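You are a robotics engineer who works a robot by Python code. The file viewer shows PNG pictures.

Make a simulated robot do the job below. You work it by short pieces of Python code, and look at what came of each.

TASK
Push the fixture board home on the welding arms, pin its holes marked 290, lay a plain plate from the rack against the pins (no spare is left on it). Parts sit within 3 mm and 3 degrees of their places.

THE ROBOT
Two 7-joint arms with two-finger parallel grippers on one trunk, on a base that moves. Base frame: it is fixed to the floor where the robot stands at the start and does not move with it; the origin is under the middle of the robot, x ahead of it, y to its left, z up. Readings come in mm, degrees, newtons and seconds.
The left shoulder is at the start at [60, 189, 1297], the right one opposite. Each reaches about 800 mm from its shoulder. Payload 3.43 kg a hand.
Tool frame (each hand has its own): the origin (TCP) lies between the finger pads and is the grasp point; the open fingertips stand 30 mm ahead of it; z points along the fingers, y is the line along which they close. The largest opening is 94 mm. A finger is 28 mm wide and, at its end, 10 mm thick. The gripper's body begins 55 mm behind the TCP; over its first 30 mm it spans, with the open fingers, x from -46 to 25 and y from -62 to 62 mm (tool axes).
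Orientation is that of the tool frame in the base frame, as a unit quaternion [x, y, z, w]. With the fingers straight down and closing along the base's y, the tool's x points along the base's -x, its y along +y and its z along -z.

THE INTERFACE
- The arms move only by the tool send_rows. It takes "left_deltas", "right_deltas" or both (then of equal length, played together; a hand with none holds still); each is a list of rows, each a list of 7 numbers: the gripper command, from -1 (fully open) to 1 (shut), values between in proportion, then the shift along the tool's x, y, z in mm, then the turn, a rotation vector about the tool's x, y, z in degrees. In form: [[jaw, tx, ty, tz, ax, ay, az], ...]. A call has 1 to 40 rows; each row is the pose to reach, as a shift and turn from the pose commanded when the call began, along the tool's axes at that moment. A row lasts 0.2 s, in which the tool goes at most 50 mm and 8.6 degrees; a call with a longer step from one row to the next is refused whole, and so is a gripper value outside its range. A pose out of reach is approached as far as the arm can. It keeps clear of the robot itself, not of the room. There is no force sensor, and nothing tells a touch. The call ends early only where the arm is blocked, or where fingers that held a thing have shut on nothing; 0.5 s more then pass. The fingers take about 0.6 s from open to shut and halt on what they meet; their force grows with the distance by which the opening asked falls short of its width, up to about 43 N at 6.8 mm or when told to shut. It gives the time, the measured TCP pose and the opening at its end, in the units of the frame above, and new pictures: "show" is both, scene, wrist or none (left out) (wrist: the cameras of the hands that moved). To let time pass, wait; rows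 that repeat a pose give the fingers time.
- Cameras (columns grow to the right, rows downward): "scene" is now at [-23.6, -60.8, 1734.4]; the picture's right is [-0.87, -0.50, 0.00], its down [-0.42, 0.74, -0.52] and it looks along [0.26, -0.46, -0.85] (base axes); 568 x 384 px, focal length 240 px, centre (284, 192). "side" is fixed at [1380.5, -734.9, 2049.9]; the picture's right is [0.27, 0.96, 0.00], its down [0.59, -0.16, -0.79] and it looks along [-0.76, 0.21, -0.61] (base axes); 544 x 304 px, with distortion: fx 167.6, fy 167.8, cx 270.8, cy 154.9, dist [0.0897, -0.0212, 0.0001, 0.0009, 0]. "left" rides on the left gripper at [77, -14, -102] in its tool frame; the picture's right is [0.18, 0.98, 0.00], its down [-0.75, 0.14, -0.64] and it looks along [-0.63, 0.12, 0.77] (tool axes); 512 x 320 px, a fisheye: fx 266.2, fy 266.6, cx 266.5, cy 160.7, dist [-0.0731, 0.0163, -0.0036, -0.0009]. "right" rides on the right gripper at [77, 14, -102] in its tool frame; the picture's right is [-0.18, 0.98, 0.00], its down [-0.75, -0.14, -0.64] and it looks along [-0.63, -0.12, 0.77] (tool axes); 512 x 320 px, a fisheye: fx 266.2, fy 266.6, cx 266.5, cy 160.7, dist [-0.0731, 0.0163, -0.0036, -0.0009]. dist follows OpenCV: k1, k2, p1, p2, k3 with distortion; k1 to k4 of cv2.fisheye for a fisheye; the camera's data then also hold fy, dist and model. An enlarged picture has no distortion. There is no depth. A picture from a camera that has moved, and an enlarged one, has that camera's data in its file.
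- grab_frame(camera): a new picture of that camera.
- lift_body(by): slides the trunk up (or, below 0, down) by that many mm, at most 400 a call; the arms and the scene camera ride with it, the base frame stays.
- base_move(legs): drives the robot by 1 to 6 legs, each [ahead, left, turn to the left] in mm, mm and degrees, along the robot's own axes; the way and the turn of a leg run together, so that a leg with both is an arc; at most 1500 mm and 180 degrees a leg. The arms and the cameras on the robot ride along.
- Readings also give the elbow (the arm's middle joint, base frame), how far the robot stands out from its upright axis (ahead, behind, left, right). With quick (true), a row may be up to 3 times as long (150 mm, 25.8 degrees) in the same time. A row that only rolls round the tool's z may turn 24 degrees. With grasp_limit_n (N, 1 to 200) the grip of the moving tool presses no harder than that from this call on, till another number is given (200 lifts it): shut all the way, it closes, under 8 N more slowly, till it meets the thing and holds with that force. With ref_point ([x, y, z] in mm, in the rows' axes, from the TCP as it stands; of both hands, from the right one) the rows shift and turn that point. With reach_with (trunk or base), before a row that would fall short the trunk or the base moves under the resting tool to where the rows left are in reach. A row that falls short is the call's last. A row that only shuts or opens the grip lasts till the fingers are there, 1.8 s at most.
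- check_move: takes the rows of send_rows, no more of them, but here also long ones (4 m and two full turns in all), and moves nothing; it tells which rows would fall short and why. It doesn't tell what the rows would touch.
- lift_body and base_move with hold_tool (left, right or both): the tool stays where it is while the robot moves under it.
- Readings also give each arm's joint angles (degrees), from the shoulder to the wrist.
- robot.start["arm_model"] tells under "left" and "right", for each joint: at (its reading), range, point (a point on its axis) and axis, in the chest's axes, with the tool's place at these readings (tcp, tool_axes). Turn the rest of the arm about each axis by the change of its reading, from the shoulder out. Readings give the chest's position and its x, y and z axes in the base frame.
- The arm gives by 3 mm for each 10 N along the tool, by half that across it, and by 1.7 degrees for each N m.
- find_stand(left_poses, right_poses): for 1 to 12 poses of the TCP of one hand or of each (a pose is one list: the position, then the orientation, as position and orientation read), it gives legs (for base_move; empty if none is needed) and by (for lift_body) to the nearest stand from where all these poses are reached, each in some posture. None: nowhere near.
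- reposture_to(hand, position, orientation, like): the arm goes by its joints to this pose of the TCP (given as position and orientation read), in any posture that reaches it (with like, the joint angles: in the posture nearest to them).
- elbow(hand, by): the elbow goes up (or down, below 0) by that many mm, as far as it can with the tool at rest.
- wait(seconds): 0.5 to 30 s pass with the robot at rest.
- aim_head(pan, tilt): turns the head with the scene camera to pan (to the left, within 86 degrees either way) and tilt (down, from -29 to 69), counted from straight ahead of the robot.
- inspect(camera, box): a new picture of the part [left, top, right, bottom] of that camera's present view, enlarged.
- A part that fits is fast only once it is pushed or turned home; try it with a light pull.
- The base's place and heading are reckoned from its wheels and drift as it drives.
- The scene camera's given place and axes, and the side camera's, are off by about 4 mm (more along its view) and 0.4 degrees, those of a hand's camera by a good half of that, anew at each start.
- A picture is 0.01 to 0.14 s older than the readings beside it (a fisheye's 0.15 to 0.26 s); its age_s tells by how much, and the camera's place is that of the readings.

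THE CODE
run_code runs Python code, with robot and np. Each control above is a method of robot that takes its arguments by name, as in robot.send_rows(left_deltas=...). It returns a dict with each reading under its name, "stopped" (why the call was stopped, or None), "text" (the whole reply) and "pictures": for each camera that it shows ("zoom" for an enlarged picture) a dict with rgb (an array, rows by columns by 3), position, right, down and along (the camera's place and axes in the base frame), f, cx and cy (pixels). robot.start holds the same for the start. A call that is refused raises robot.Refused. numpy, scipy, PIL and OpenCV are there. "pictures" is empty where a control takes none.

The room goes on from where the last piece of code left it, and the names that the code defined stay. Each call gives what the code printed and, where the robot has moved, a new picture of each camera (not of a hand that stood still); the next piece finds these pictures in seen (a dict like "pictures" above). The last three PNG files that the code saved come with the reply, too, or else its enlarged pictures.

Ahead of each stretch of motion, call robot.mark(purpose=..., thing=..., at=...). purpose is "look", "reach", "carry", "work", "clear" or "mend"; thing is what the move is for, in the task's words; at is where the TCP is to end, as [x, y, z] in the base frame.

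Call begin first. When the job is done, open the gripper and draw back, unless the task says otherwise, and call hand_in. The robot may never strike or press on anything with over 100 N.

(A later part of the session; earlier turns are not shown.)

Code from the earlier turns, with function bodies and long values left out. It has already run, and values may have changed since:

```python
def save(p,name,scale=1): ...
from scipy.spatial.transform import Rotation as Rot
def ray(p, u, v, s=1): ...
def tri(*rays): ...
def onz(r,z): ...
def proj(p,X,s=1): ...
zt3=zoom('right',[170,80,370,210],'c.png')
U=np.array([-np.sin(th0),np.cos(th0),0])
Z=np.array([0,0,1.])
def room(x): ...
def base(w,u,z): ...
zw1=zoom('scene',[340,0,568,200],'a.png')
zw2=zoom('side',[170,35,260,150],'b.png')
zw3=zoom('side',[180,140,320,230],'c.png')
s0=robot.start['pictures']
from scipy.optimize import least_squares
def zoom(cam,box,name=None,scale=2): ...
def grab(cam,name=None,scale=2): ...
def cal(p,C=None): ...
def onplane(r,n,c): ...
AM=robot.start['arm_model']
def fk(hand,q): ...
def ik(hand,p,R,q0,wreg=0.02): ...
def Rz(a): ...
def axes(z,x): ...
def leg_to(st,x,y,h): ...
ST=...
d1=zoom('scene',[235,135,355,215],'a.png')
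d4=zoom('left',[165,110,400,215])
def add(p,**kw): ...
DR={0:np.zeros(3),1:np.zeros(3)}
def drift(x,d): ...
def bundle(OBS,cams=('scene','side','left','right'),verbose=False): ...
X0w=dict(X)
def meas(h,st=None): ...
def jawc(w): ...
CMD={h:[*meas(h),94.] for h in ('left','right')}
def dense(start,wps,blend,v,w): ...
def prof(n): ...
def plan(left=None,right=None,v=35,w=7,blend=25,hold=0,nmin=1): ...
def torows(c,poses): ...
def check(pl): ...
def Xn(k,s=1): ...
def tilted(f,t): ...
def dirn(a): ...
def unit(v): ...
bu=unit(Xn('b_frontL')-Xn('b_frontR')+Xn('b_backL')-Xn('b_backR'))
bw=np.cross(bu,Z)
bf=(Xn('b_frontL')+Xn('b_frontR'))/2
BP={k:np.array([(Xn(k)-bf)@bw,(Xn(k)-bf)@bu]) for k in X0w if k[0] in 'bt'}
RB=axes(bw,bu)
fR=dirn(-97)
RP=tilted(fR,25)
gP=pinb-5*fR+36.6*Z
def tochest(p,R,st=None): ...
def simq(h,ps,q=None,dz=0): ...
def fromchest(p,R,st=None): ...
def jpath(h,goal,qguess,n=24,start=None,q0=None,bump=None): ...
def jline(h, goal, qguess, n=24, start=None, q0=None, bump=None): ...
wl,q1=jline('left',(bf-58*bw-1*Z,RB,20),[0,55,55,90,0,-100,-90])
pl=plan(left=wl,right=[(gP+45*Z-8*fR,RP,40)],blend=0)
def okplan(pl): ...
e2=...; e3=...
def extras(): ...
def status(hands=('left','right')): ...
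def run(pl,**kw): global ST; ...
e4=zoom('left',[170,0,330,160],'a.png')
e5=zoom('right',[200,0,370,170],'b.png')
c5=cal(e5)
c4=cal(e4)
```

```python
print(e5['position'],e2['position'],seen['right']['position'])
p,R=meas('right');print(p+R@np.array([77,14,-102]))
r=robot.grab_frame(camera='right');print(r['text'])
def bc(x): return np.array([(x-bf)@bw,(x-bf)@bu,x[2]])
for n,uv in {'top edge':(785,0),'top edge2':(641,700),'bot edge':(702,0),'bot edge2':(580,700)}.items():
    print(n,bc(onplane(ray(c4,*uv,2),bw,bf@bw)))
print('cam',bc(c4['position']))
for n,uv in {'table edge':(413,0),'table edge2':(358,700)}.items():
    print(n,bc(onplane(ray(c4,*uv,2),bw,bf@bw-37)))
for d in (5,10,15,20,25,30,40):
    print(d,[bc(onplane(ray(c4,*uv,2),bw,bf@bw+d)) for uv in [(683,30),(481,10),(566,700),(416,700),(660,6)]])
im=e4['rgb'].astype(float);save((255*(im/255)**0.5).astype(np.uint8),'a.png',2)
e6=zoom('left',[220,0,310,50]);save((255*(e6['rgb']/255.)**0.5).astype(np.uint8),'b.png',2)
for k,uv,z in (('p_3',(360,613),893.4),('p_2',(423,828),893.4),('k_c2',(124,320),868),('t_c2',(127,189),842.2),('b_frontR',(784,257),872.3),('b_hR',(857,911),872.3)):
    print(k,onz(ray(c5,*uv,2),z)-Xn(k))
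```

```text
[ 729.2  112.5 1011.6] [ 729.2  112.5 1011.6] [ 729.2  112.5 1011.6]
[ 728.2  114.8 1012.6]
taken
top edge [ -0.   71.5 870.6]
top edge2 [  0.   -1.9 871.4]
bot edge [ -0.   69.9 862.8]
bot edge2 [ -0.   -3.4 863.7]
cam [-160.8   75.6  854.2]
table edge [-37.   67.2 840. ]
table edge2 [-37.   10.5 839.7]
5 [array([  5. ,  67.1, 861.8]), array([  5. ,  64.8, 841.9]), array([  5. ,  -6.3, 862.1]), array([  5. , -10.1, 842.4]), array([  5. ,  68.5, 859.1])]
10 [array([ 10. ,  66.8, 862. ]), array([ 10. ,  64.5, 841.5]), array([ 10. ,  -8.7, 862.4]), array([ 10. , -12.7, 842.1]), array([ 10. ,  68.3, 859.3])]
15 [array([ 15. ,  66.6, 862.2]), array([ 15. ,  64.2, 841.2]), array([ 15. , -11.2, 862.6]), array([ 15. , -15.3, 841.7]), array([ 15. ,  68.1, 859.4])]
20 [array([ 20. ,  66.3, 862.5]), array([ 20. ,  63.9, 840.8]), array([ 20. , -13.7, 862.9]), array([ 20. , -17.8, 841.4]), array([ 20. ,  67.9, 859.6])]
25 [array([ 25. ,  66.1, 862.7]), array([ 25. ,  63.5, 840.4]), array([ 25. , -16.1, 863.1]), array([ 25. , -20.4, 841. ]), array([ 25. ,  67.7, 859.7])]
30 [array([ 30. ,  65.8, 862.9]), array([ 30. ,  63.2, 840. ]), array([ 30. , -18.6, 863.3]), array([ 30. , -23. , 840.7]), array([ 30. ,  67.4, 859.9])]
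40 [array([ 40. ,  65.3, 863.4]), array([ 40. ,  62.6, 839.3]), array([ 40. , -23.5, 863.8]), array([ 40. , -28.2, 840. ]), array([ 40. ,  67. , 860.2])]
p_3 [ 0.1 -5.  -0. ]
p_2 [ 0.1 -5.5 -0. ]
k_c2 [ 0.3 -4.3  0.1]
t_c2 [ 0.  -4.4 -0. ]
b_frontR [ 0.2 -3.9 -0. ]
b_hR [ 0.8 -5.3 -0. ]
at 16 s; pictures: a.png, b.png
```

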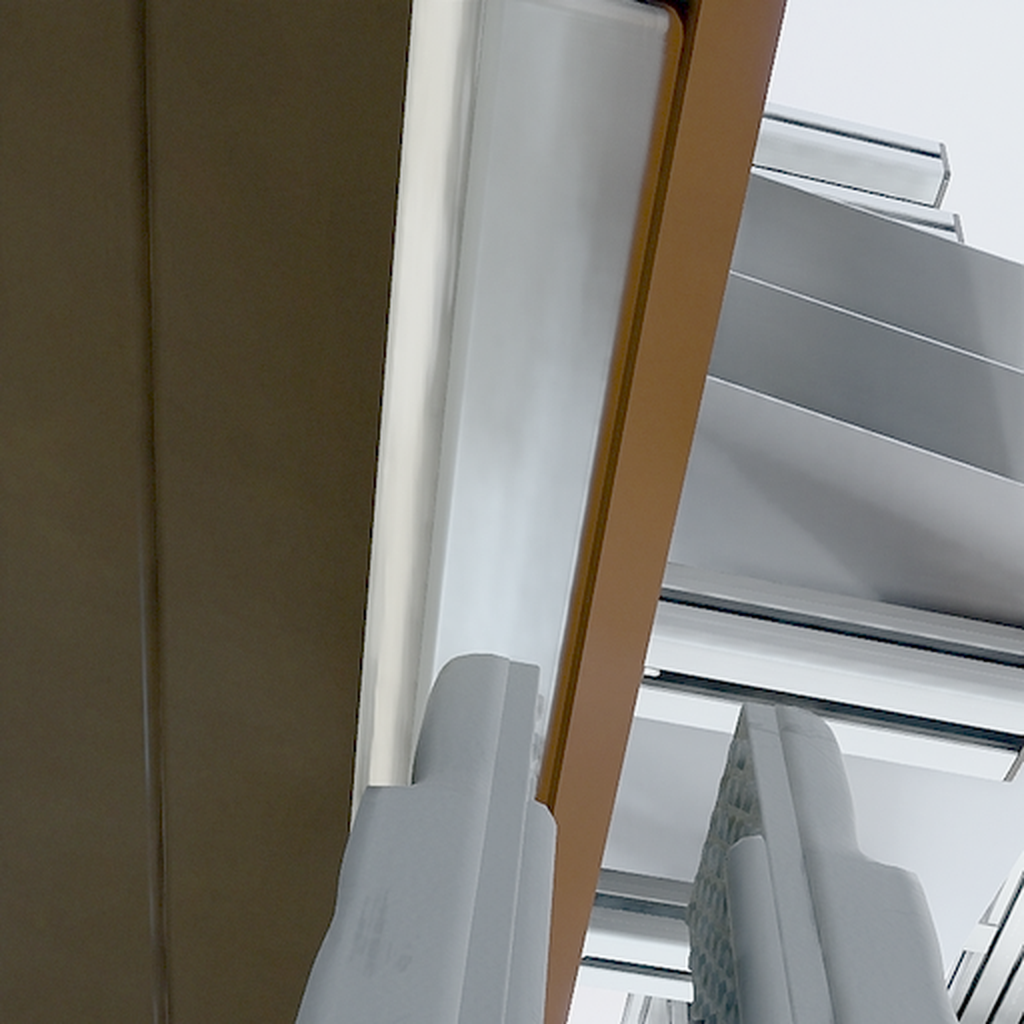

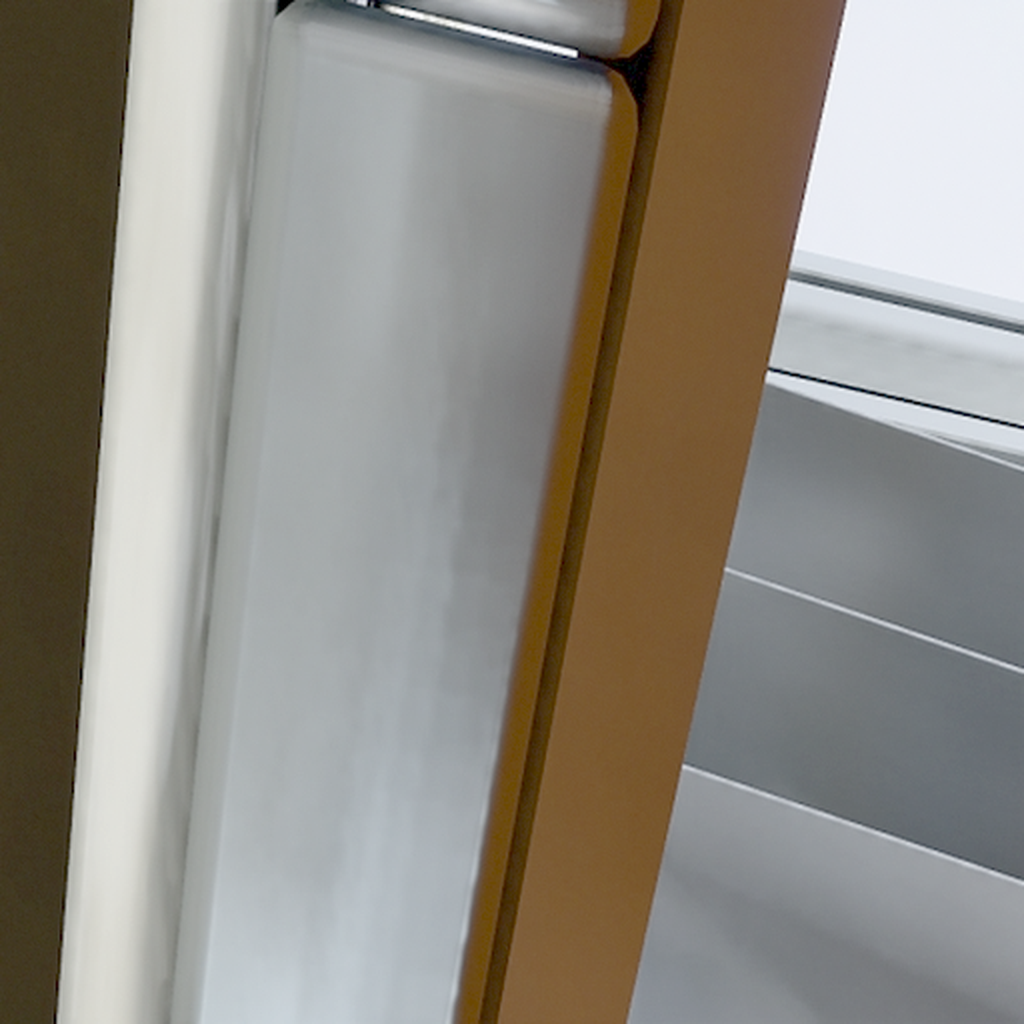

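```python
def camR(p):
    R=np.array([p['right'],p['down'],p['along']]).T;u_,s_,vt=np.linalg.svd(R);return u_@vt
MOUNT={}
for h in ('left','right'):
    p,R=meas(h,robot.start);c=s0[h]
    MOUNT[h]=(R.T@(c['position']-p),R.T@camR(c));print(MOUNT[h][0],np.round(MOUNT[h][1],4).tolist())
def tcp_of(c):
    t,Rm=MOUNT[c['cam']];R=camR(c)@Rm.T;return c['position']-R@t,R
for h,c in (('left',e4),('right',e5)):
    p,R=tcp_of(c);print(h,p-CMD[h][0],np.round(np.degrees(Rot.from_matrix(R@CMD[h][1].T).as_rotvec()),2).tolist())
c3=cal(e3)
for k,uv in dict(b_backL=(83,79),b_backR=(719.5,181),b_frontR=(665,478),b_hR=(610.5,208),b_hL=(153.5,132.5),b_2R=(539,243),t_corner=(841,639)).items():
    print(k,onz(ray(c3,*uv,2),X0w[k][2])-Xn(k))
print(e3['position'],d1['position'],np.degrees(Rot.from_matrix(camR(e3)@camR(d1).T).as_rotvec()).tolist())
```

```text
[  76.5  -13.6 -101.1] [[0.1856, -0.7528, -0.6316], [0.9826, 0.1423, 0.1192], [0.0001, -0.6427, 0.7661]]
[  77.1   13.5 -101.6] [[-0.1862, -0.7529, -0.6312], [0.9825, -0.1429, -0.1194], [-0.0003, -0.6424, 0.7664]]
left [ 1.5  1.4 -2.8] [0.24, 0.22, -0.08]
right [ 4.1 -1.9  2.2] [0.08, -0.26, -0.0]
b_backL [-0.9 -0.   0. ]
b_backR [ 0.3 -0.1  0. ]
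b_frontR [-0.2 -0.5  0. ]
b_hR [-0.   0.1  0. ]
b_hL [-0.1 -0.9  0. ]
b_2R [-0.2 -0.2  0. ]
t_corner [0.9 0.6 0. ]
[ 880.5  529.2 1571.7] [ 879.5  530.9 1572.7] [0.06115401439167348, 0.040903552467542854, -0.0014908831189448986]
at 16 s; pictures: none, as the robot has not moved
```

```python
Rm=np.array([[0.1859,-0.7528,-0.6314],[0.9826,0.1426,0.1193],[0.0,-0.6426,0.7662]]);u_,s_,vt=np.linalg.svd(Rm);Rm=u_@vt
MOUNT={'left':(np.array([77,-14,-102.]),Rm),'right':(np.array([77,14,-102.]),np.diag([1,-1,1])@Rm@np.diag([-1,1,1]))}
def intool(c):
    t,R=MOUNT[c['cam']];q=dict(c);q['position']=t;q['right'],q['down'],q['along']=R.T;return cal(q)
def atpose(c,p,R):
    q=intool(c)
    q['position']=p+R@q['position']
    for k in('right','down','along'):q[k]=R@q[k]
    return q
for n,c,uvs in (('R 40.8',e5,[(556,651),(190,713),(249,893)]),('R 94.1',zt3,[(885,239),(90,374),(882,455),(168,566)]),('L 93.8',d4,[(81,175),(778,296),(87,345),(709,446)]),('L 20.3',e4,[(539,665),(745,703),(689,915)])):
    print(n,[onz(ray(intool(c),*uv,2),30) for uv in uvs])
def pnp(c,items,rs=0.15):
    # camera pose from known points; returns TCP pose
    p0,R0=tcp_of(c)
    def f(x):
        q=atpose(c,p0+x[:3],Rot.from_rotvec(np.radians(x[3:])).as_matrix()@R0)
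        return np.r_[np.concatenate([(proj(q,X,2)-uv)/3 for X,uv in items]),x[3:]/rs]
    s=least_squares(f,np.zeros(6));print('pnp res',np.round(3*s.fun[:-3],1),s.x)
    return p0+s.x[:3],Rot.from_rotvec(np.radians(s.x[3:])).as_matrix()@R0
pR,RR=pnp(e5,[(Xn(k),uv) for k,uv in (('p_3',(360,613)),('p_2',(423,828)),('k_c2',(124,320)),('t_c2',(127,189)),('b_frontR',(784,257)),('b_hR',(857,911)),('k_c1',(378,933)))])
print(pR-CMD['right'][0], 'pin top in tool',RR.T@(Xn('p_3')-pR))
q=atpose(e5,pR,RR)
for uvs,z in (([(300,613),(421,613)],893.4),):
    a,b=[onz(ray(q,*uv,2),z) for uv in uvs];print('top dia',np.linalg.norm(a-b))
for uv in [(278,490),(423,480),(283,580),(432,575)]:
    x,e=tri(ray(q,*uv,2),(Xn('p_3'),Z));print('radius',2*e[0],x[2])
```

```text
R 40.8 [array([13.6, 20.6, 30. ]), array([ 13.7, -21.8,  30. ]), array([-12.5, -21.7,  30. ])]
R 94.1 [array([13.5, 46.5, 30. ]), array([ 13.8, -47.9,  30. ]), array([-15.8,  46.6,  30. ]), array([-16.2, -49.1,  30. ])]
L 93.8 [array([ 13.1, -48.8,  30. ]), array([13.3, 48. , 30. ]), array([-13. , -48.6,  30. ]), array([-13.8,  47.8,  30. ])]
L 20.3 [array([ 13.3, -11.7,  30. ]), array([13.1, 10.5, 30. ]), array([-14.9,  10.6,  30. ])]
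pnp res [-0.6 -2.1 -0.4 -1.8 -1.4  0.6  0.2 -0.5  2.3  2.7 -0.5 -0.3 -0.   0.9] [-0.4  3.9 -0.6  0.  -0.  -0.1]
[3.2 2.1 1.2] pin top in tool [10.1 -3.2 58.5]
top dia 16.229923886028317
radius 9.858256787924576 870.9593463845107
radius 10.571717838642467 871.727677898436
radius 9.89202797263383 887.5482103371379
radius 10.164526219189622 889.1186672554634
at 16 s; pictures: none, as the robot has not moved
```

```python
for uv in [(247,431),(302,441)]: print('tip',bc(onz(ray(c3,*uv,2),872.3+14)))
tipw=np.mean([bc(onz(ray(c3,*uv,2),872.3+14)) for uv in [(247,431),(302,441)]],0);print(tipw)
adv=32-tipw[0];print(adv)
assert 54<adv<66 and abs(tipw[1])<5
g=CMD['left'][0]+adv*bw-tipw[1]*bu+1*Z
pl=plan(left=[(CMD['left'][0]+15*bw+1*Z-tipw[1]*bu,RB,17),(g,RB,17)],v=10,blend=5)
pl['left']+=[(g-0.5*Z,RB,0)]*3
if okplan(pl):
    run(pl)
    f1=zoom('left',[170,0,330,160],'a.png');f2=zoom('scene',[235,135,385,235],'b.png')
```

```text
tip [-28.4  14.4 886.3]
tip [-28.2 -13.  886.3]
[-28.3   0.7 886.3]
60.31962828149867
13 rows; every row is in reach
left pos [935.9 -36.8 871.2] err [ 0.5  0.8 -0.6] rot err(base) [0.39, -0.13, -0.11] width 7.4 q [4.4, 58.6, 41.7, 87.2, -3.2, -97.2, -90.4]
chest [865.1, 546.2, 1126.7] stopped None []
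at 20 s; pictures: scene, left, side, a.png, b.png
```

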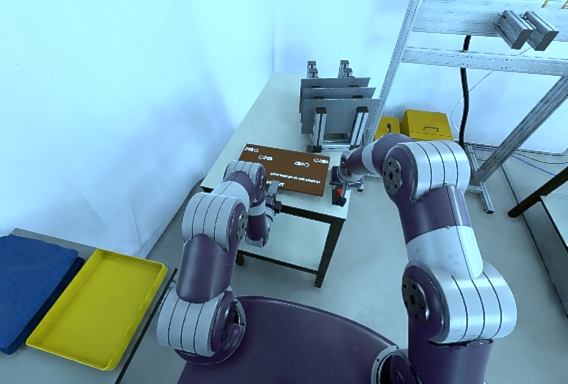

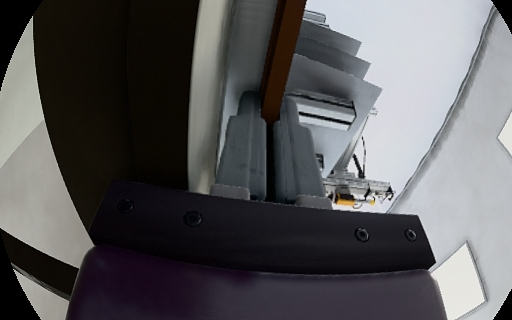

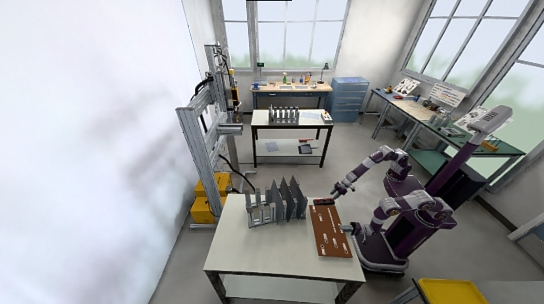

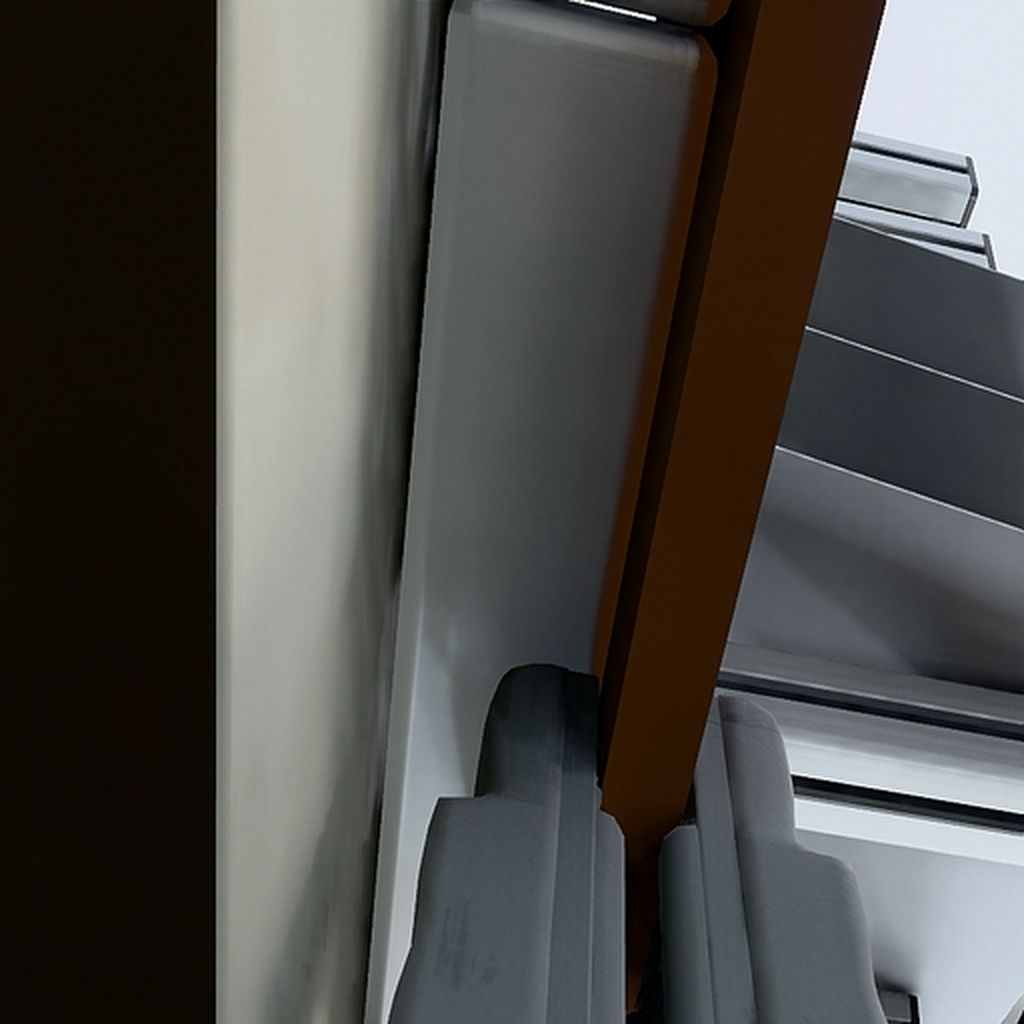

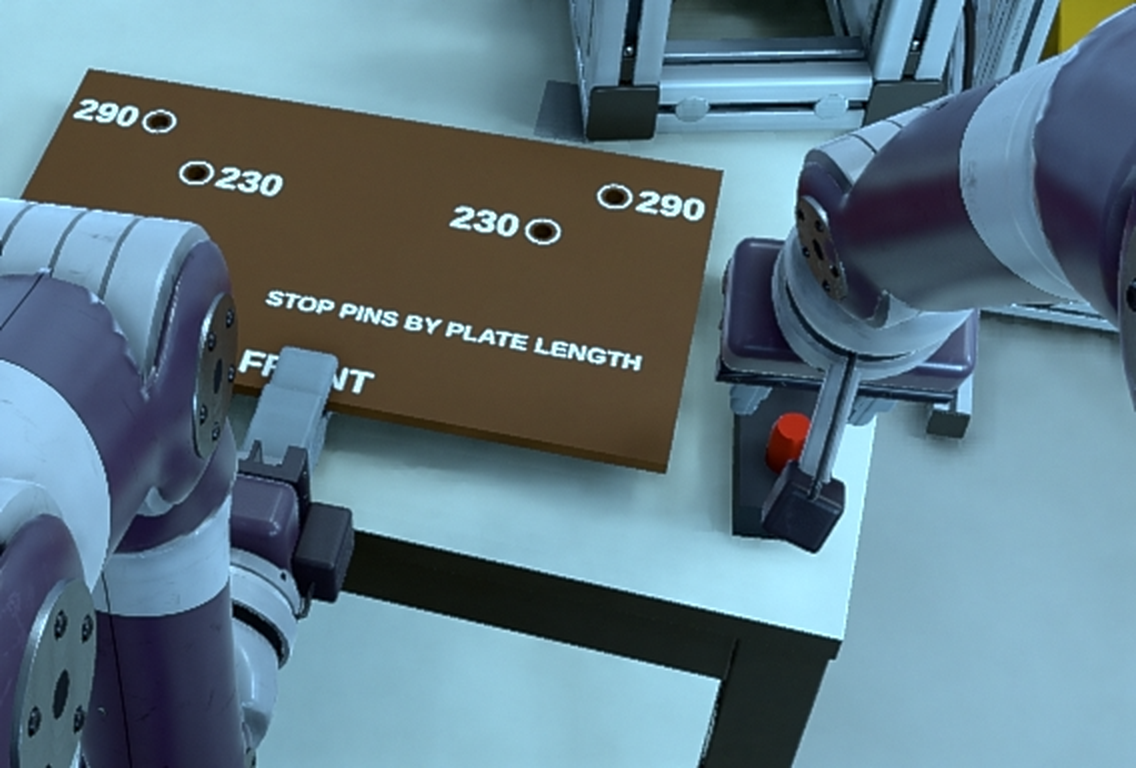

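```python
cf=cal(f2)
for k,uv in dict(b_backL=(89,69),b_backR=(723,171),b_frontR=(668,463),b_hR=(614.5,197),b_hL=(159.5,121.5)).items():
    print(k,bc(onz(ray(cf,*uv,2),873))[:2]-BP[k])
robot.mark(purpose='carry',thing='fixture board',at=list(drift(base(610,-100,1187),DR[1])))
g0=CMD['left'][0].copy()
pl=plan(left=[(g0+22*Z,RB,0)],v=7)
run(pl)
f3=zoom('left',[170,0,330,160],'a.png');f4=zoom('scene',[235,135,385,235],'b.png');f5=zoom('right',[320,0,512,190],'c.png')
```

```text
b_backL [ 8.5 -2. ]
b_backR [ 7.4 -0.4]
b_frontR [ 9.6 -0. ]
b_hR [ 8.  -0.8]
b_hL [ 9.6 -0.9]
left pos [936.4 -37.9 893.7] err [ 1.  -0.3 -0.1] rot err(base) [0.72, -0.16, -0.11] width 7.5 q [4.4, 53.4, 42.1, 91.4, -3.1, -96.4, -90.3]
chest [864.5, 546.2, 1126.3] stopped None []
at 22 s; pictures: scene, left, side, a.png, b.png, c.png
```

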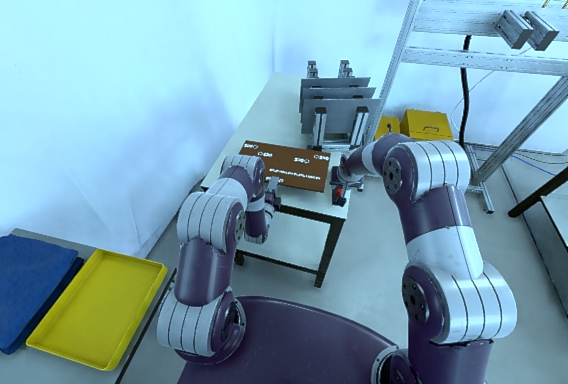

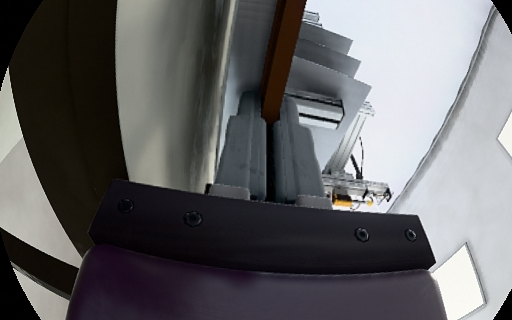

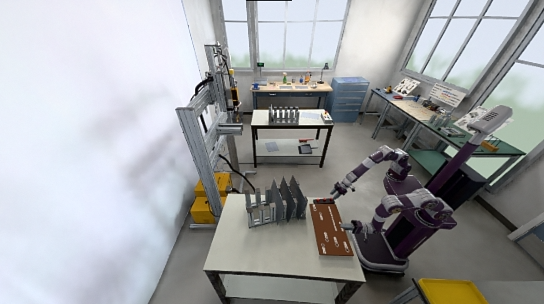

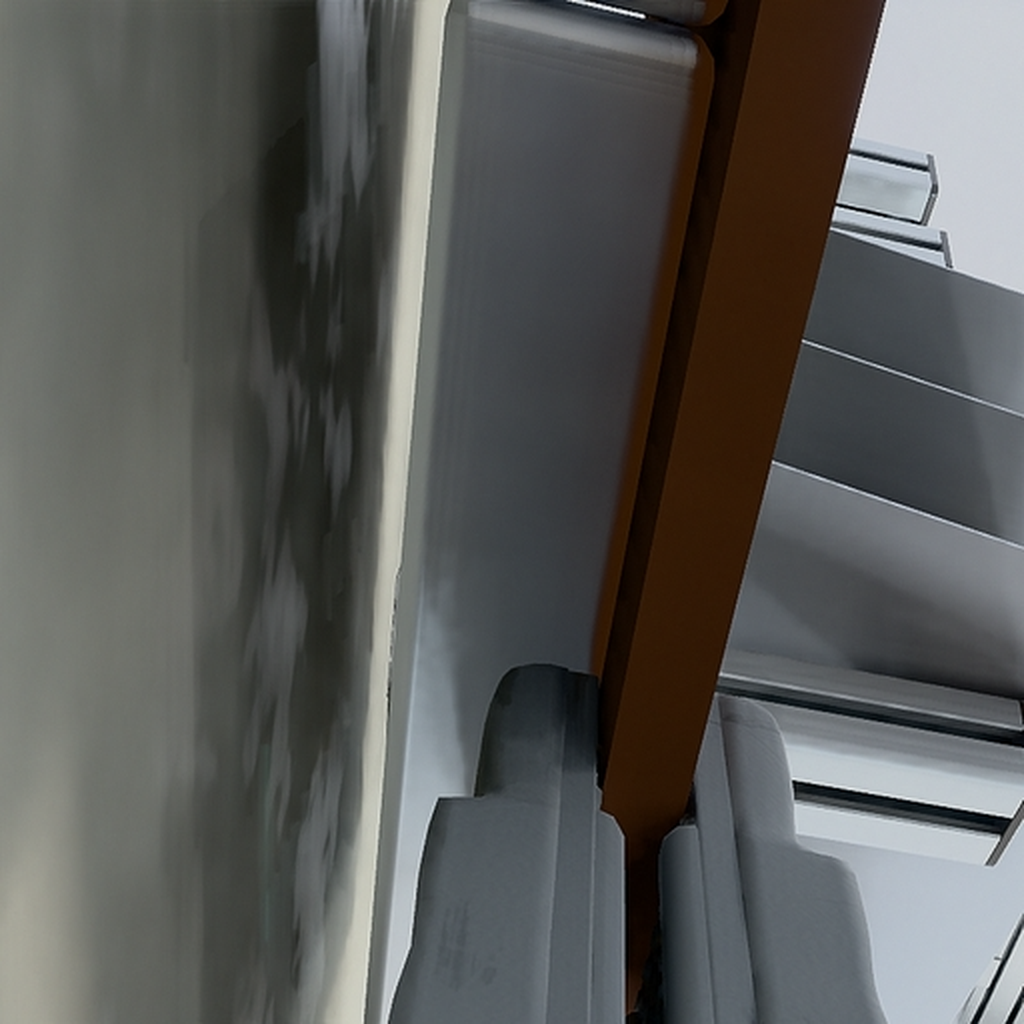

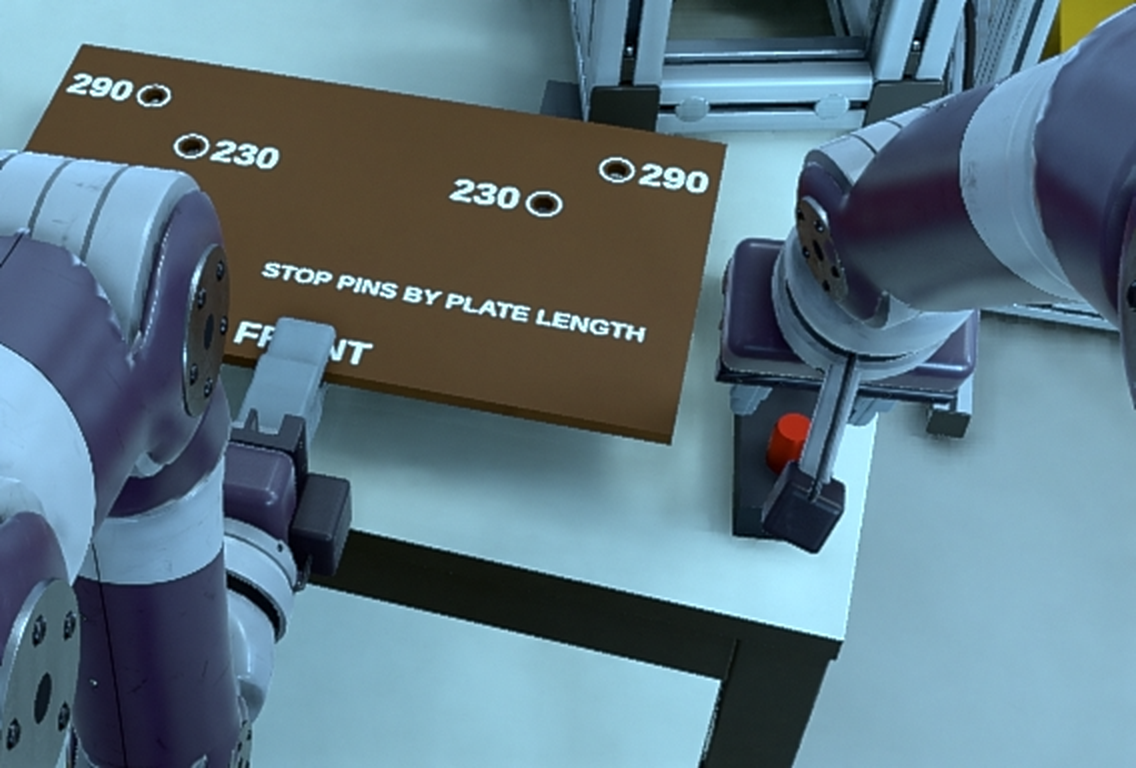

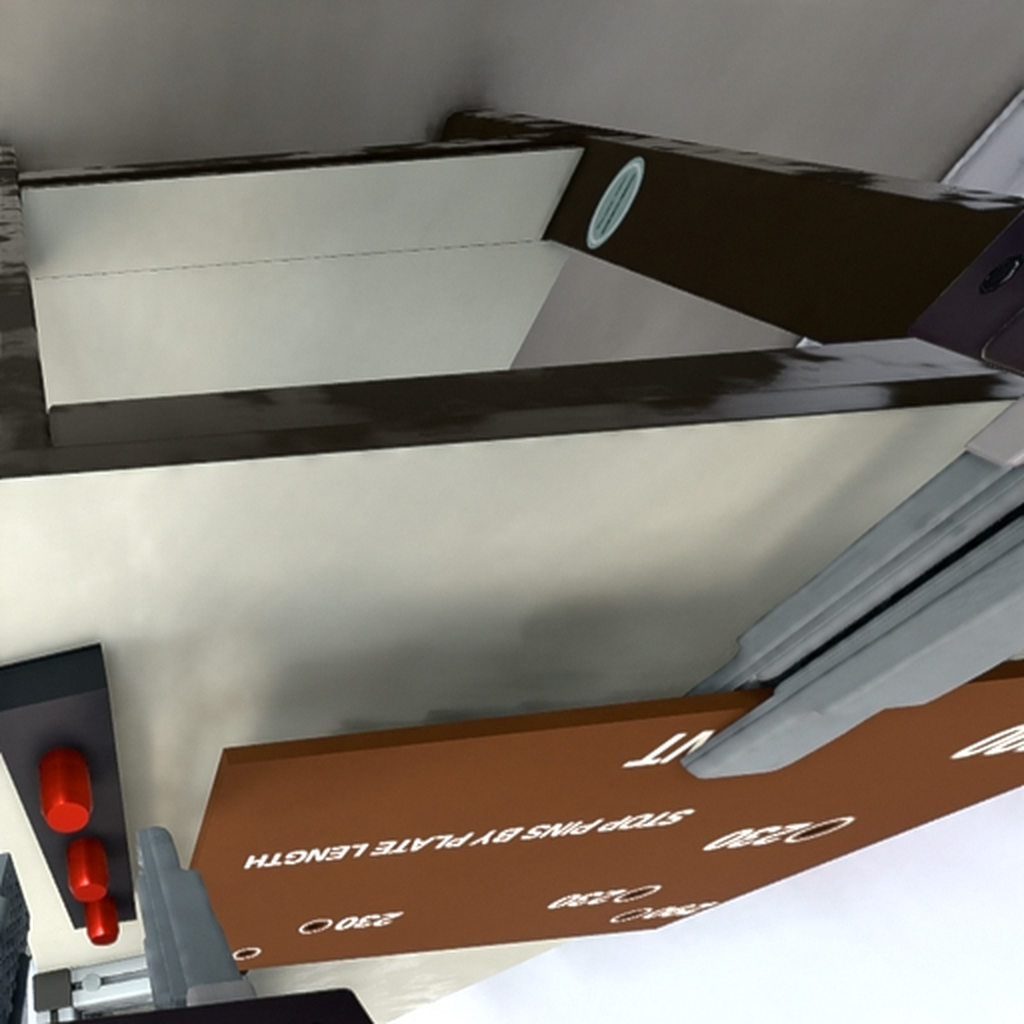

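```python
offR=pR-CMD['right'][0]
gPc=gP-offR+0.6*RP[:,1]
robot.mark(purpose='reach',thing='first pin',at=list(gPc))
pl=plan(right=[(gPc+22*Z,RP,36),(gPc,RP,34)],v=10,blend=8)
pl['right']+=[(gPc,RP,0)]*3
if okplan(pl):
    run(pl)
    h1=zoom('right',[190,30,350,190],'a.png')
```

```text
10 rows; every row is in reach
right pos [694.9  -4.9 906.9] err [0.2 1.1 3.5] rot err(base) [-0.05, -0.24, -0.09] width 18.5 q [-19.4, 42.2, 20.1, 80.1, -20.9, 13.7, 31.3]
chest [864.5, 546.1, 1126.3] stopped None []
at 25 s; pictures: scene, right, side, a.png
```

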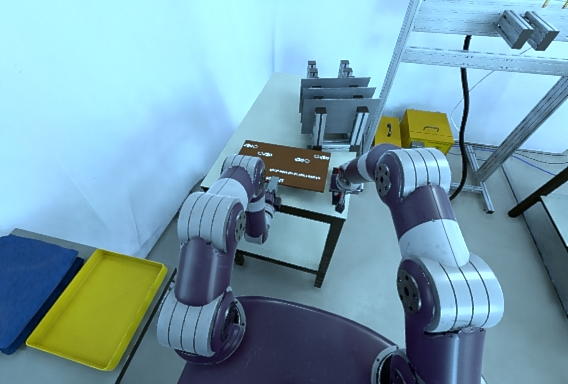

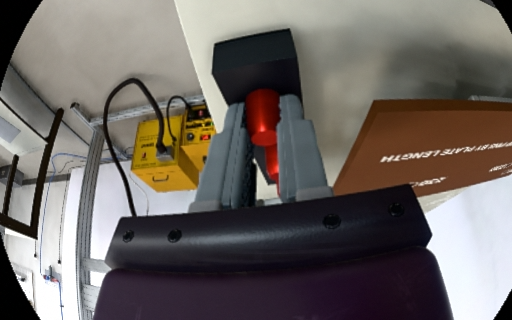

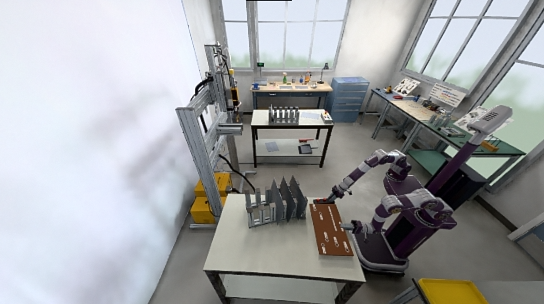

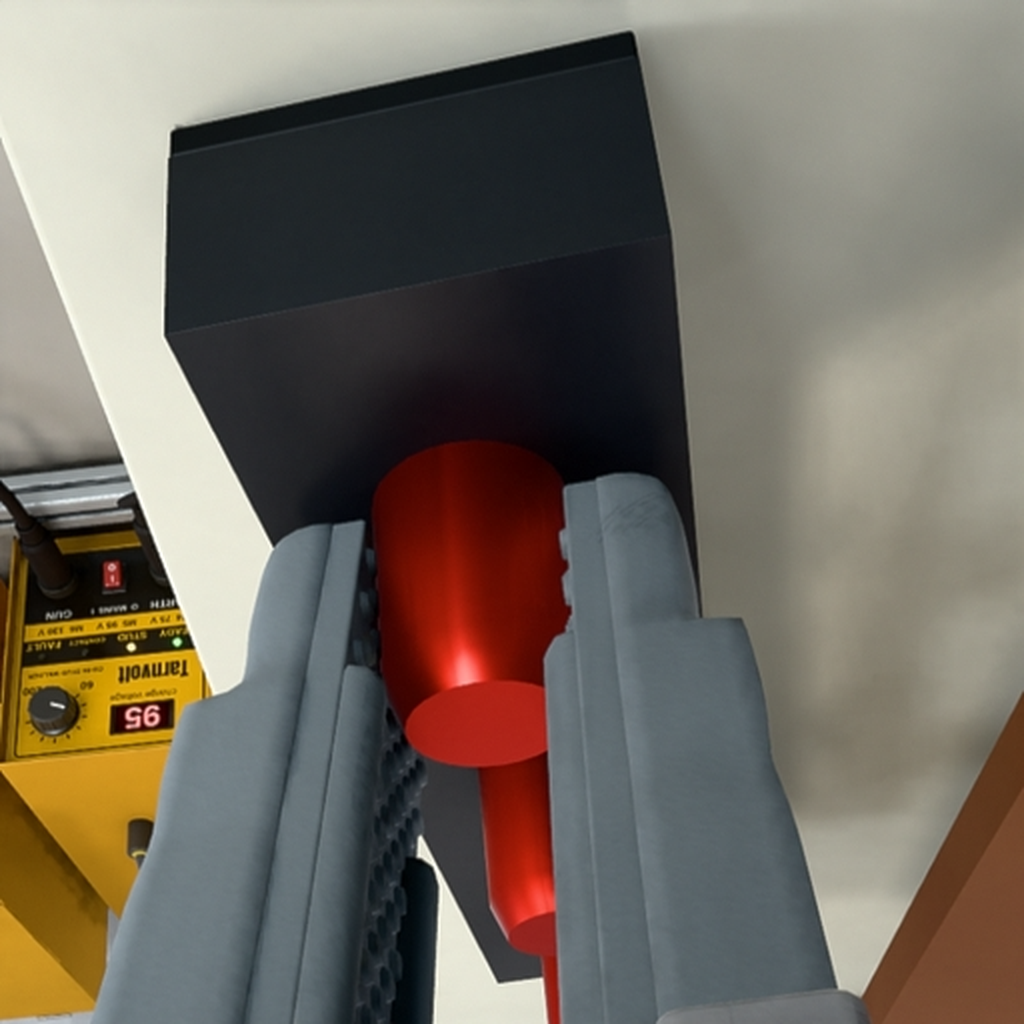

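```python
robot.mark(purpose='carry',thing='first pin',at=list(drift(base(780,-230,1227),DR[1])))
pl=plan(right=[(gPc+50*Z,RP,0)],v=12)
run(pl)
h2=zoom('right',[190,20,350,180],'a.png');h3=zoom('scene',[300,150,390,210],'b.png');h4=zoom('side',[322,183,350,207],'c.png')
Rlev=axes([1,0,0],[0,1,0])
for n,h,p,R,qg in [('carry L','left',(480,200,-75),Rlev,[0,30,40,110,0,-90,-90]),('board pre','left',(470,-80,-75),Rlev,[-50,30,40,110,50,-90,-90]),('board home','left',(493,-80,-110),Rlev,[-50,30,40,110,50,-90,-90]),
  ('R pin','right',(670,-210,-70),tilted(dirn(0),25),[0,20,10,90,0,30,0]),('L pin','left',(670,50,-70),tilted(dirn(-12),25),[0,20,10,90,0,30,0]),('S pin','left',(524,75,-70),tilted(dirn(-12),25),[0,20,10,90,0,30,0]),
  ('pick2','left',(-226,655,-393),tilted(dirn(115),25),[120,50,10,80,0,10,0]),('pick1','left',(-172,660,-393),tilted(dirn(115),25),[120,50,10,80,0,10,0]),('carry R','right',(420,-380,-10),tilted(dirn(-28),25),[20,0,10,110,0,30,0])]:
    print(n,*ik(h,np.array(p,float),R,qg))
```

```text
right pos [696.3  -5.6 955.1] err [1.6 0.4 1.7] rot err(base) [0.03, -0.17, -0.11] width 18.5 q [-19.4, 37.7, 16.8, 82.3, -15.0, 19.2, 25.2]
chest [864.5, 546.3, 1126.3] stopped None []
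carry L [  2.8  18.7  42.4 124.1  -2.8 -95.1 -90.3] 0.002275758117345606
board pre [ -52.5   30.8   32.1  102.7   53.4  -81.2 -101.5] 0.0027746400327219585
board home [-49.6  38.2  32.3  96.6  50.3 -81.6 -99.9] 0.0030436323750376456
R pin [ 2.4 47.5  2.6 61.6  1.5 43.4 -3.2] 0.011396303560503057
L pin [-13.   52.3   0.3  55.5  -0.6  46.9   1.3] 0.015935151782439448
S pin [-14.2  18.2  14.8  97.7  -2.3  24.4   4.1] 0.0031433772377213115
pick2 [122.7  62.6  39.9  45.8  25.    7.5 -31.8] 0.04596435373971391
pick1 [116.3  70.   14.9  74.6  -6.6  -4.5   5.4] 0.014181475747424746
carry R [ 27.9   2.9  11.9 110.6  -0.1  29.7   0.2] 0.0006634306039798668
at 27 s; pictures: scene, right, side, a.png, b.png, c.png
```

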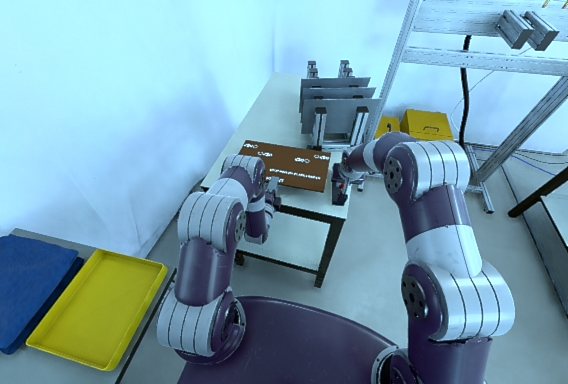

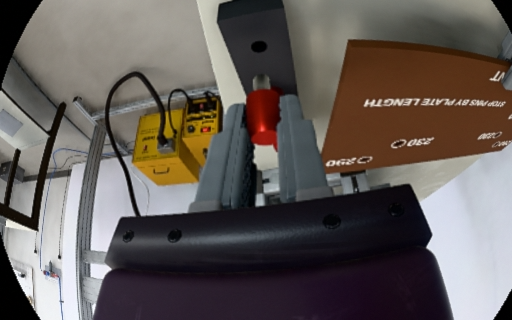

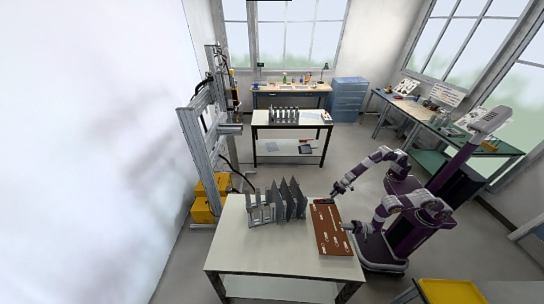

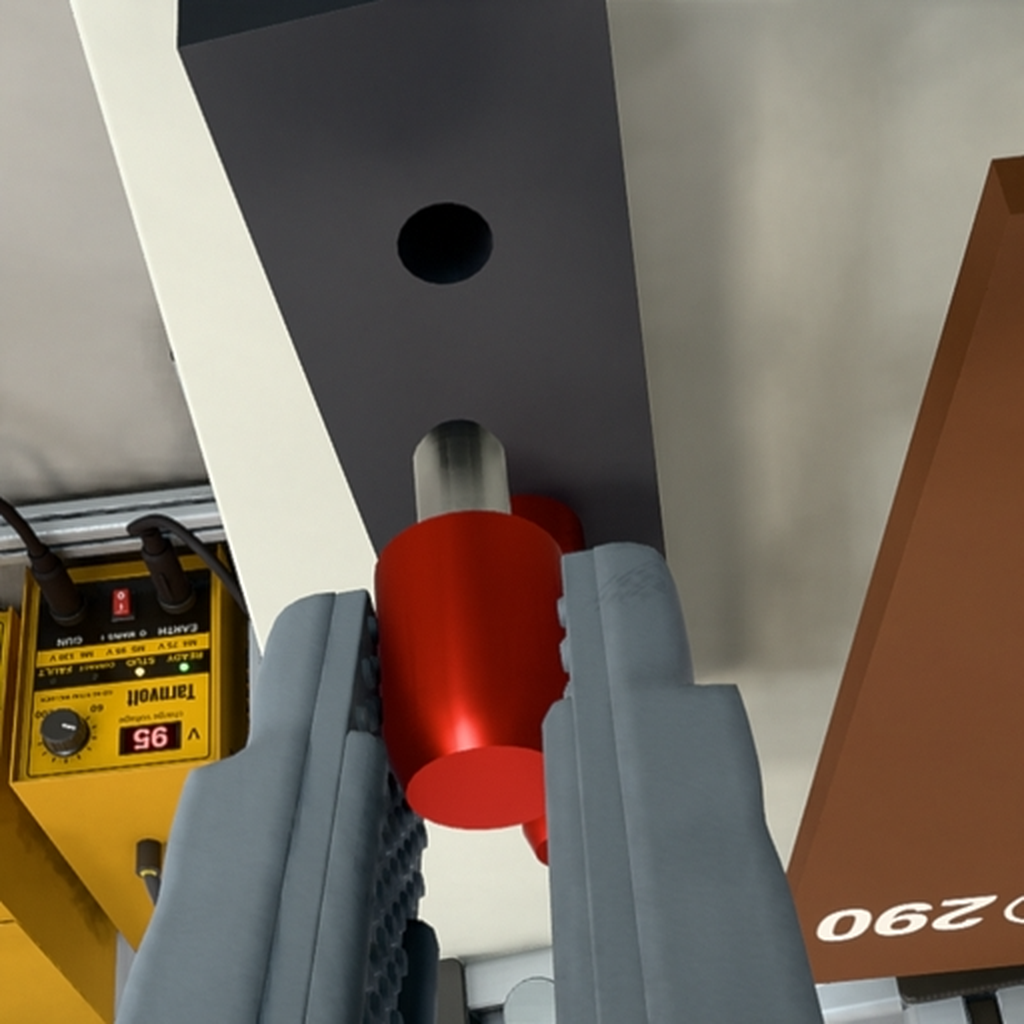

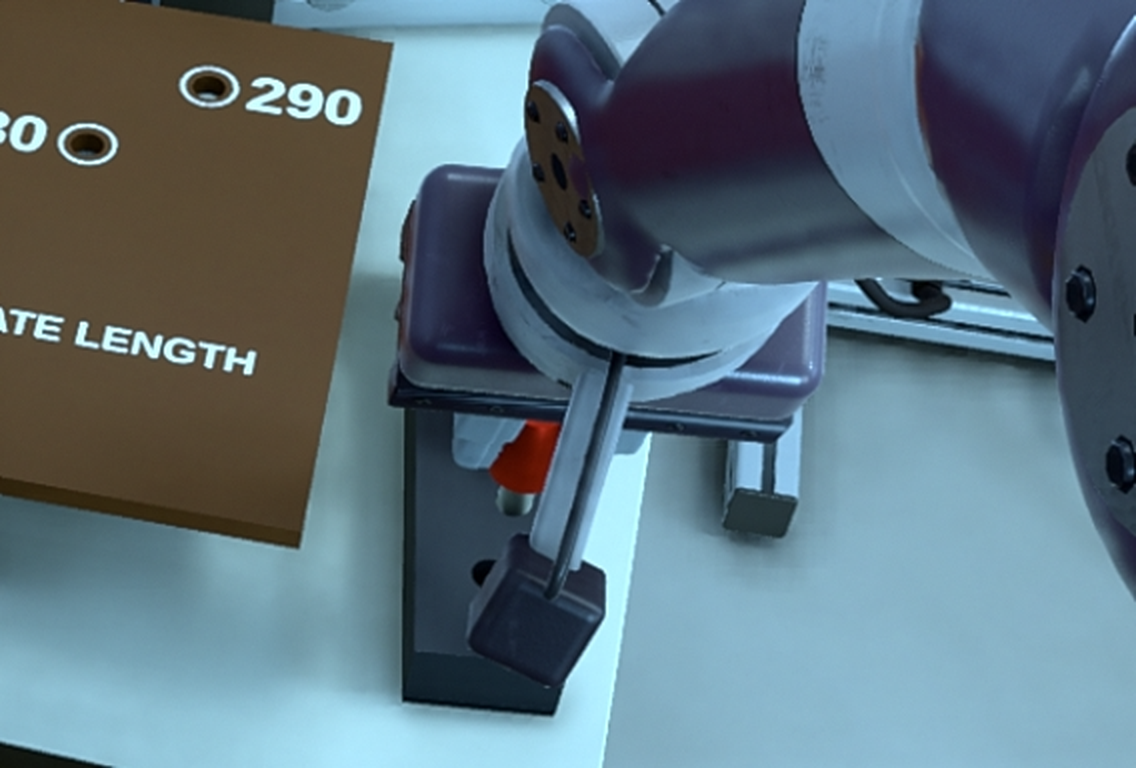

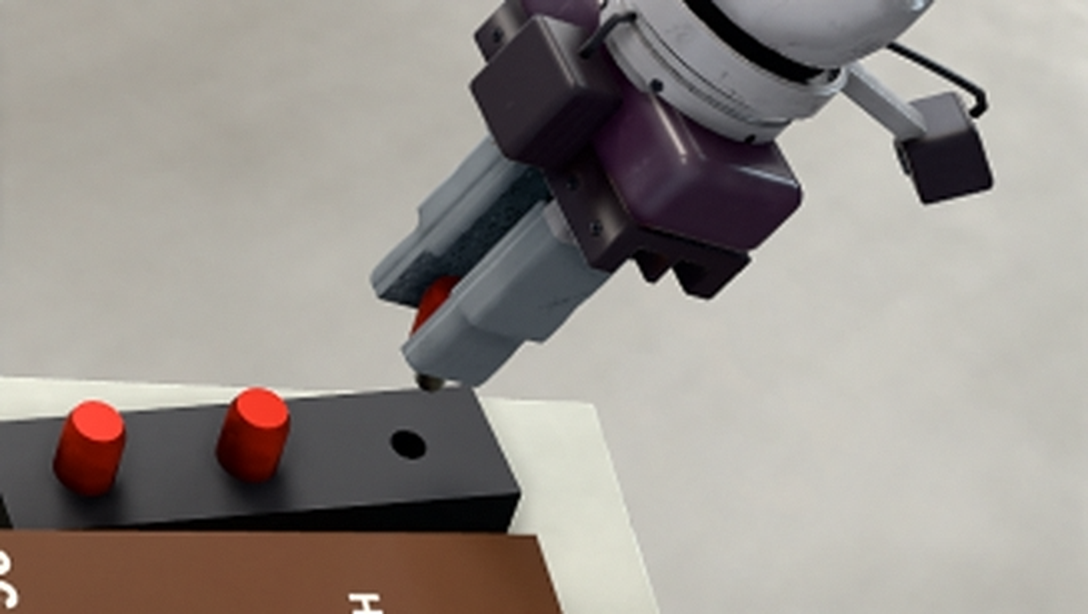

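```python
def robo(p,R=None,st=None):
    st=st or ST;Rc=np.array(st['chest axes']).T;a=np.degrees(np.arctan2(Rc[1,0],Rc[0,0]))
    pp=Rz(a)@np.array(p,float)+np.array(st['chest position'])
    return pp if R is None else (pp,Rz(a)@R)
def rot(ax,deg): return Rot.from_rotvec(unit(np.array(ax,float))*np.radians(deg)).as_matrix()
print(tochest(*CMD['left'][:2]))
pL,RL=robo((485,205,-73),rot([0,1,0],-1.0)@Rlev)
pRr,RRr=robo((420,-380,-10),tilted(dirn(-28),25))
robot.mark(purpose='carry',thing='fixture board (and first pin) to the welding arms',at=list(drift(base(603,-100,1187),DR[1])))
pl=plan(left=[(pL,RL,0)],right=[(CMD['right'][0]+35*Z-40*bu,RP,0),(pRr,RRr,0)],v=32)
if okplan(pl) and run(pl):
    STa=ST
    ST=robot.lift_body(by=170)
    for h in CMD: CMD[h][0]=CMD[h][0]+170*Z
    status()
```

```text
(array([ 548.4,  215. , -230.4]), array([[-0., -0.,  1.],
       [ 1., -0.,  0.],
       [ 0.,  1.,  0.]]))
17 rows; every row is in reach
left pos [ 941.6   26.5 1052.7] err [-0.   1.1 -0.6] rot err(base) [0.29, 0.17, 0.35] width 7.5 q [4.1, 18.5, 42.7, 122.9, -3.7, -95.1, -90.0]
right pos [ 390.6  233.8 1117.9] err [-0.9 -0.9  1.6] rot err(base) [0.15, 0.04, 0.03] width 18.5 q [27.8, 1.5, 13.9, 109.2, -0.4, 30.4, 0.5]
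chest [864.0, 547.4, 1125.7] stopped None []
left pos [ 942.4   24.8 1222.8] err [ 0.8 -0.6 -0.5] rot err(base) [-0.05, 0.13, 0.27] width 7.5 q [4.3, 18.4, 43.7, 122.1, -4.1, -95.4, -90.1]
right pos [ 389.9  234.4 1287.6] err [-1.6 -0.3  1.3] rot err(base) [0.15, 0.04, 0.03] width 18.5 q [27.9, 3.2, 10.9, 111.2, -0.3, 29.7, 0.3]
chest [863.7, 546.7, 1297.4] stopped None []
at 34 s; pictures: scene, right, left, side
```

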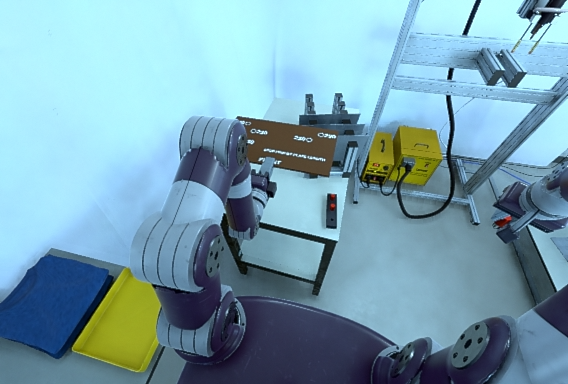

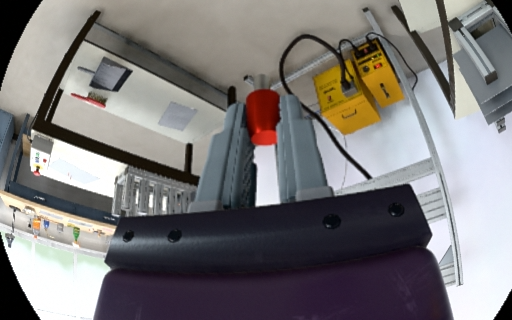

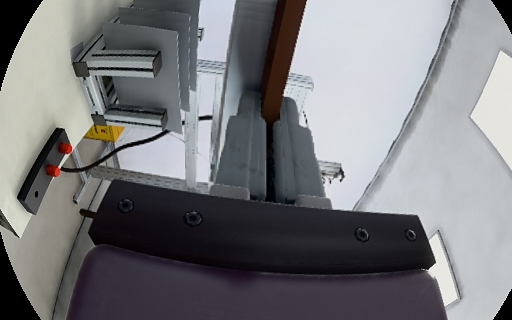

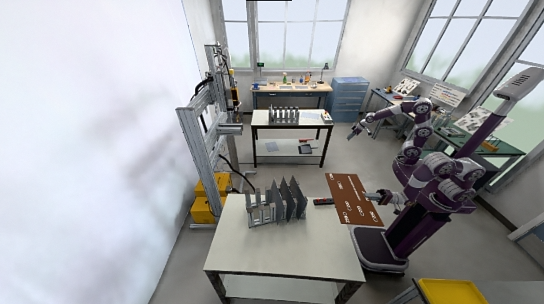

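```python
for uv in [(437,0),(220,765),(468,0),(490,0)]:
    print([room(onplane(ray(cal(zw1),*uv,2),U,c)) for c in (350,390)])
for uv in [(331,396),(425,397),(433,386)]:
    print([room(onplane(ray(cal(zw2),*uv,2),U,c)) for c in (350,390)])
for uv in [(134,600),(310,600),(305,572)]:
    print(room(onz(ray(cal(zw3),*uv,2),0)))
# cable front
print(room(tri(ray(cal(zw3),500,243,2),ray(cal(dict(s0['scene'],cam='scene')),417,285))[0]))
```

```text
[array([ 771.8,  350. , 1466.3]), array([ 851. ,  390. , 1436.3])]
[array([780.4, 350. , 433.9]), array([860.6, 390. , 288.2])]
[array([ 817.3,  350. , 1454.7]), array([ 901.6,  390. , 1423.3])]
[array([ 852. ,  350. , 1445.8]), array([ 940.2,  390. , 1413.4])]
[array([1019.6,  350. , 1544.4]), array([ 996.3,  390. , 1561.6])]
[array([ 894.7,  350. , 1543.5]), array([ 875.6,  390. , 1560.7])]
[array([ 879.9,  350. , 1558.8]), array([ 861.3,  390. , 1575.5])]
[1344.9  397.     0. ]
[1019.4  395.8    0. ]
[1043.   340.3    0. ]
[ 764.7 -318.3  245.5]
at 34 s; pictures: none, as the robot has not moved
```

```python
def ride(st0,st1):
    x0,y0,h0=st0['robot x, y, heading'];x1,y1,h1=st1['robot x, y, heading']
    Rd=Rz(h1-h0)
    for h in CMD:
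        CMD[h][0]=Rd@(CMD[h][0]-[x0,y0,0])+[x1,y1,0];CMD[h][1]=Rd@CMD[h][1]
t1=drift(base(-660,220,0),DR[1]);t2=drift(base(100,-45,0),DR[1])
l1=leg_to(ST,t1[0],t1[1],-104.2)
l2=leg_to({'robot x, y, heading':[t1[0],t1[1],-104.2]},t2[0],t2[1],-105.7+DR[1][2])
print(l1,l2,t2)
STa=ST;ST=robot.base_move(legs=[l1,l2]);ride(STa,ST);print(ST['robot x, y, heading']);status()
if not ST['stopped']:
    ST=robot.aim_head(pan=-3,tilt=42)
    i1=grab('scene','a.png');i2=grab('left','b.png');i3=grab('right','c.png')
```

```text
[110.09335142558457, -452.8416170038191, 0.0] [764.6195443494098, -251.49524937235688, 2.0320360203447194] [ -19.9 -131.8    0. ]
[-19.5, -147.5, -100.3]
left pos [  93.2 -667.4 1222.7] err [ 0.8 -0.8 -0.6] rot err(base) [0.28, 0.13, 0.45] width 7.5 q [4.2, 18.3, 43.6, 122.2, -4.0, -95.1, -90.1]
right pos [-472.1 -499.  1287. ] err [-1.4 -3.8  0.7] rot err(base) [0.24, 0.13, 0.25] width 18.5 q [27.8, 3.2, 10.9, 111.1, -0.3, 29.8, 0.4]
chest [-22.8, -151.1, 1298.3] stopped None []
at 42 s; pictures: scene, right, left, side, a.png, b.png, c.png
```

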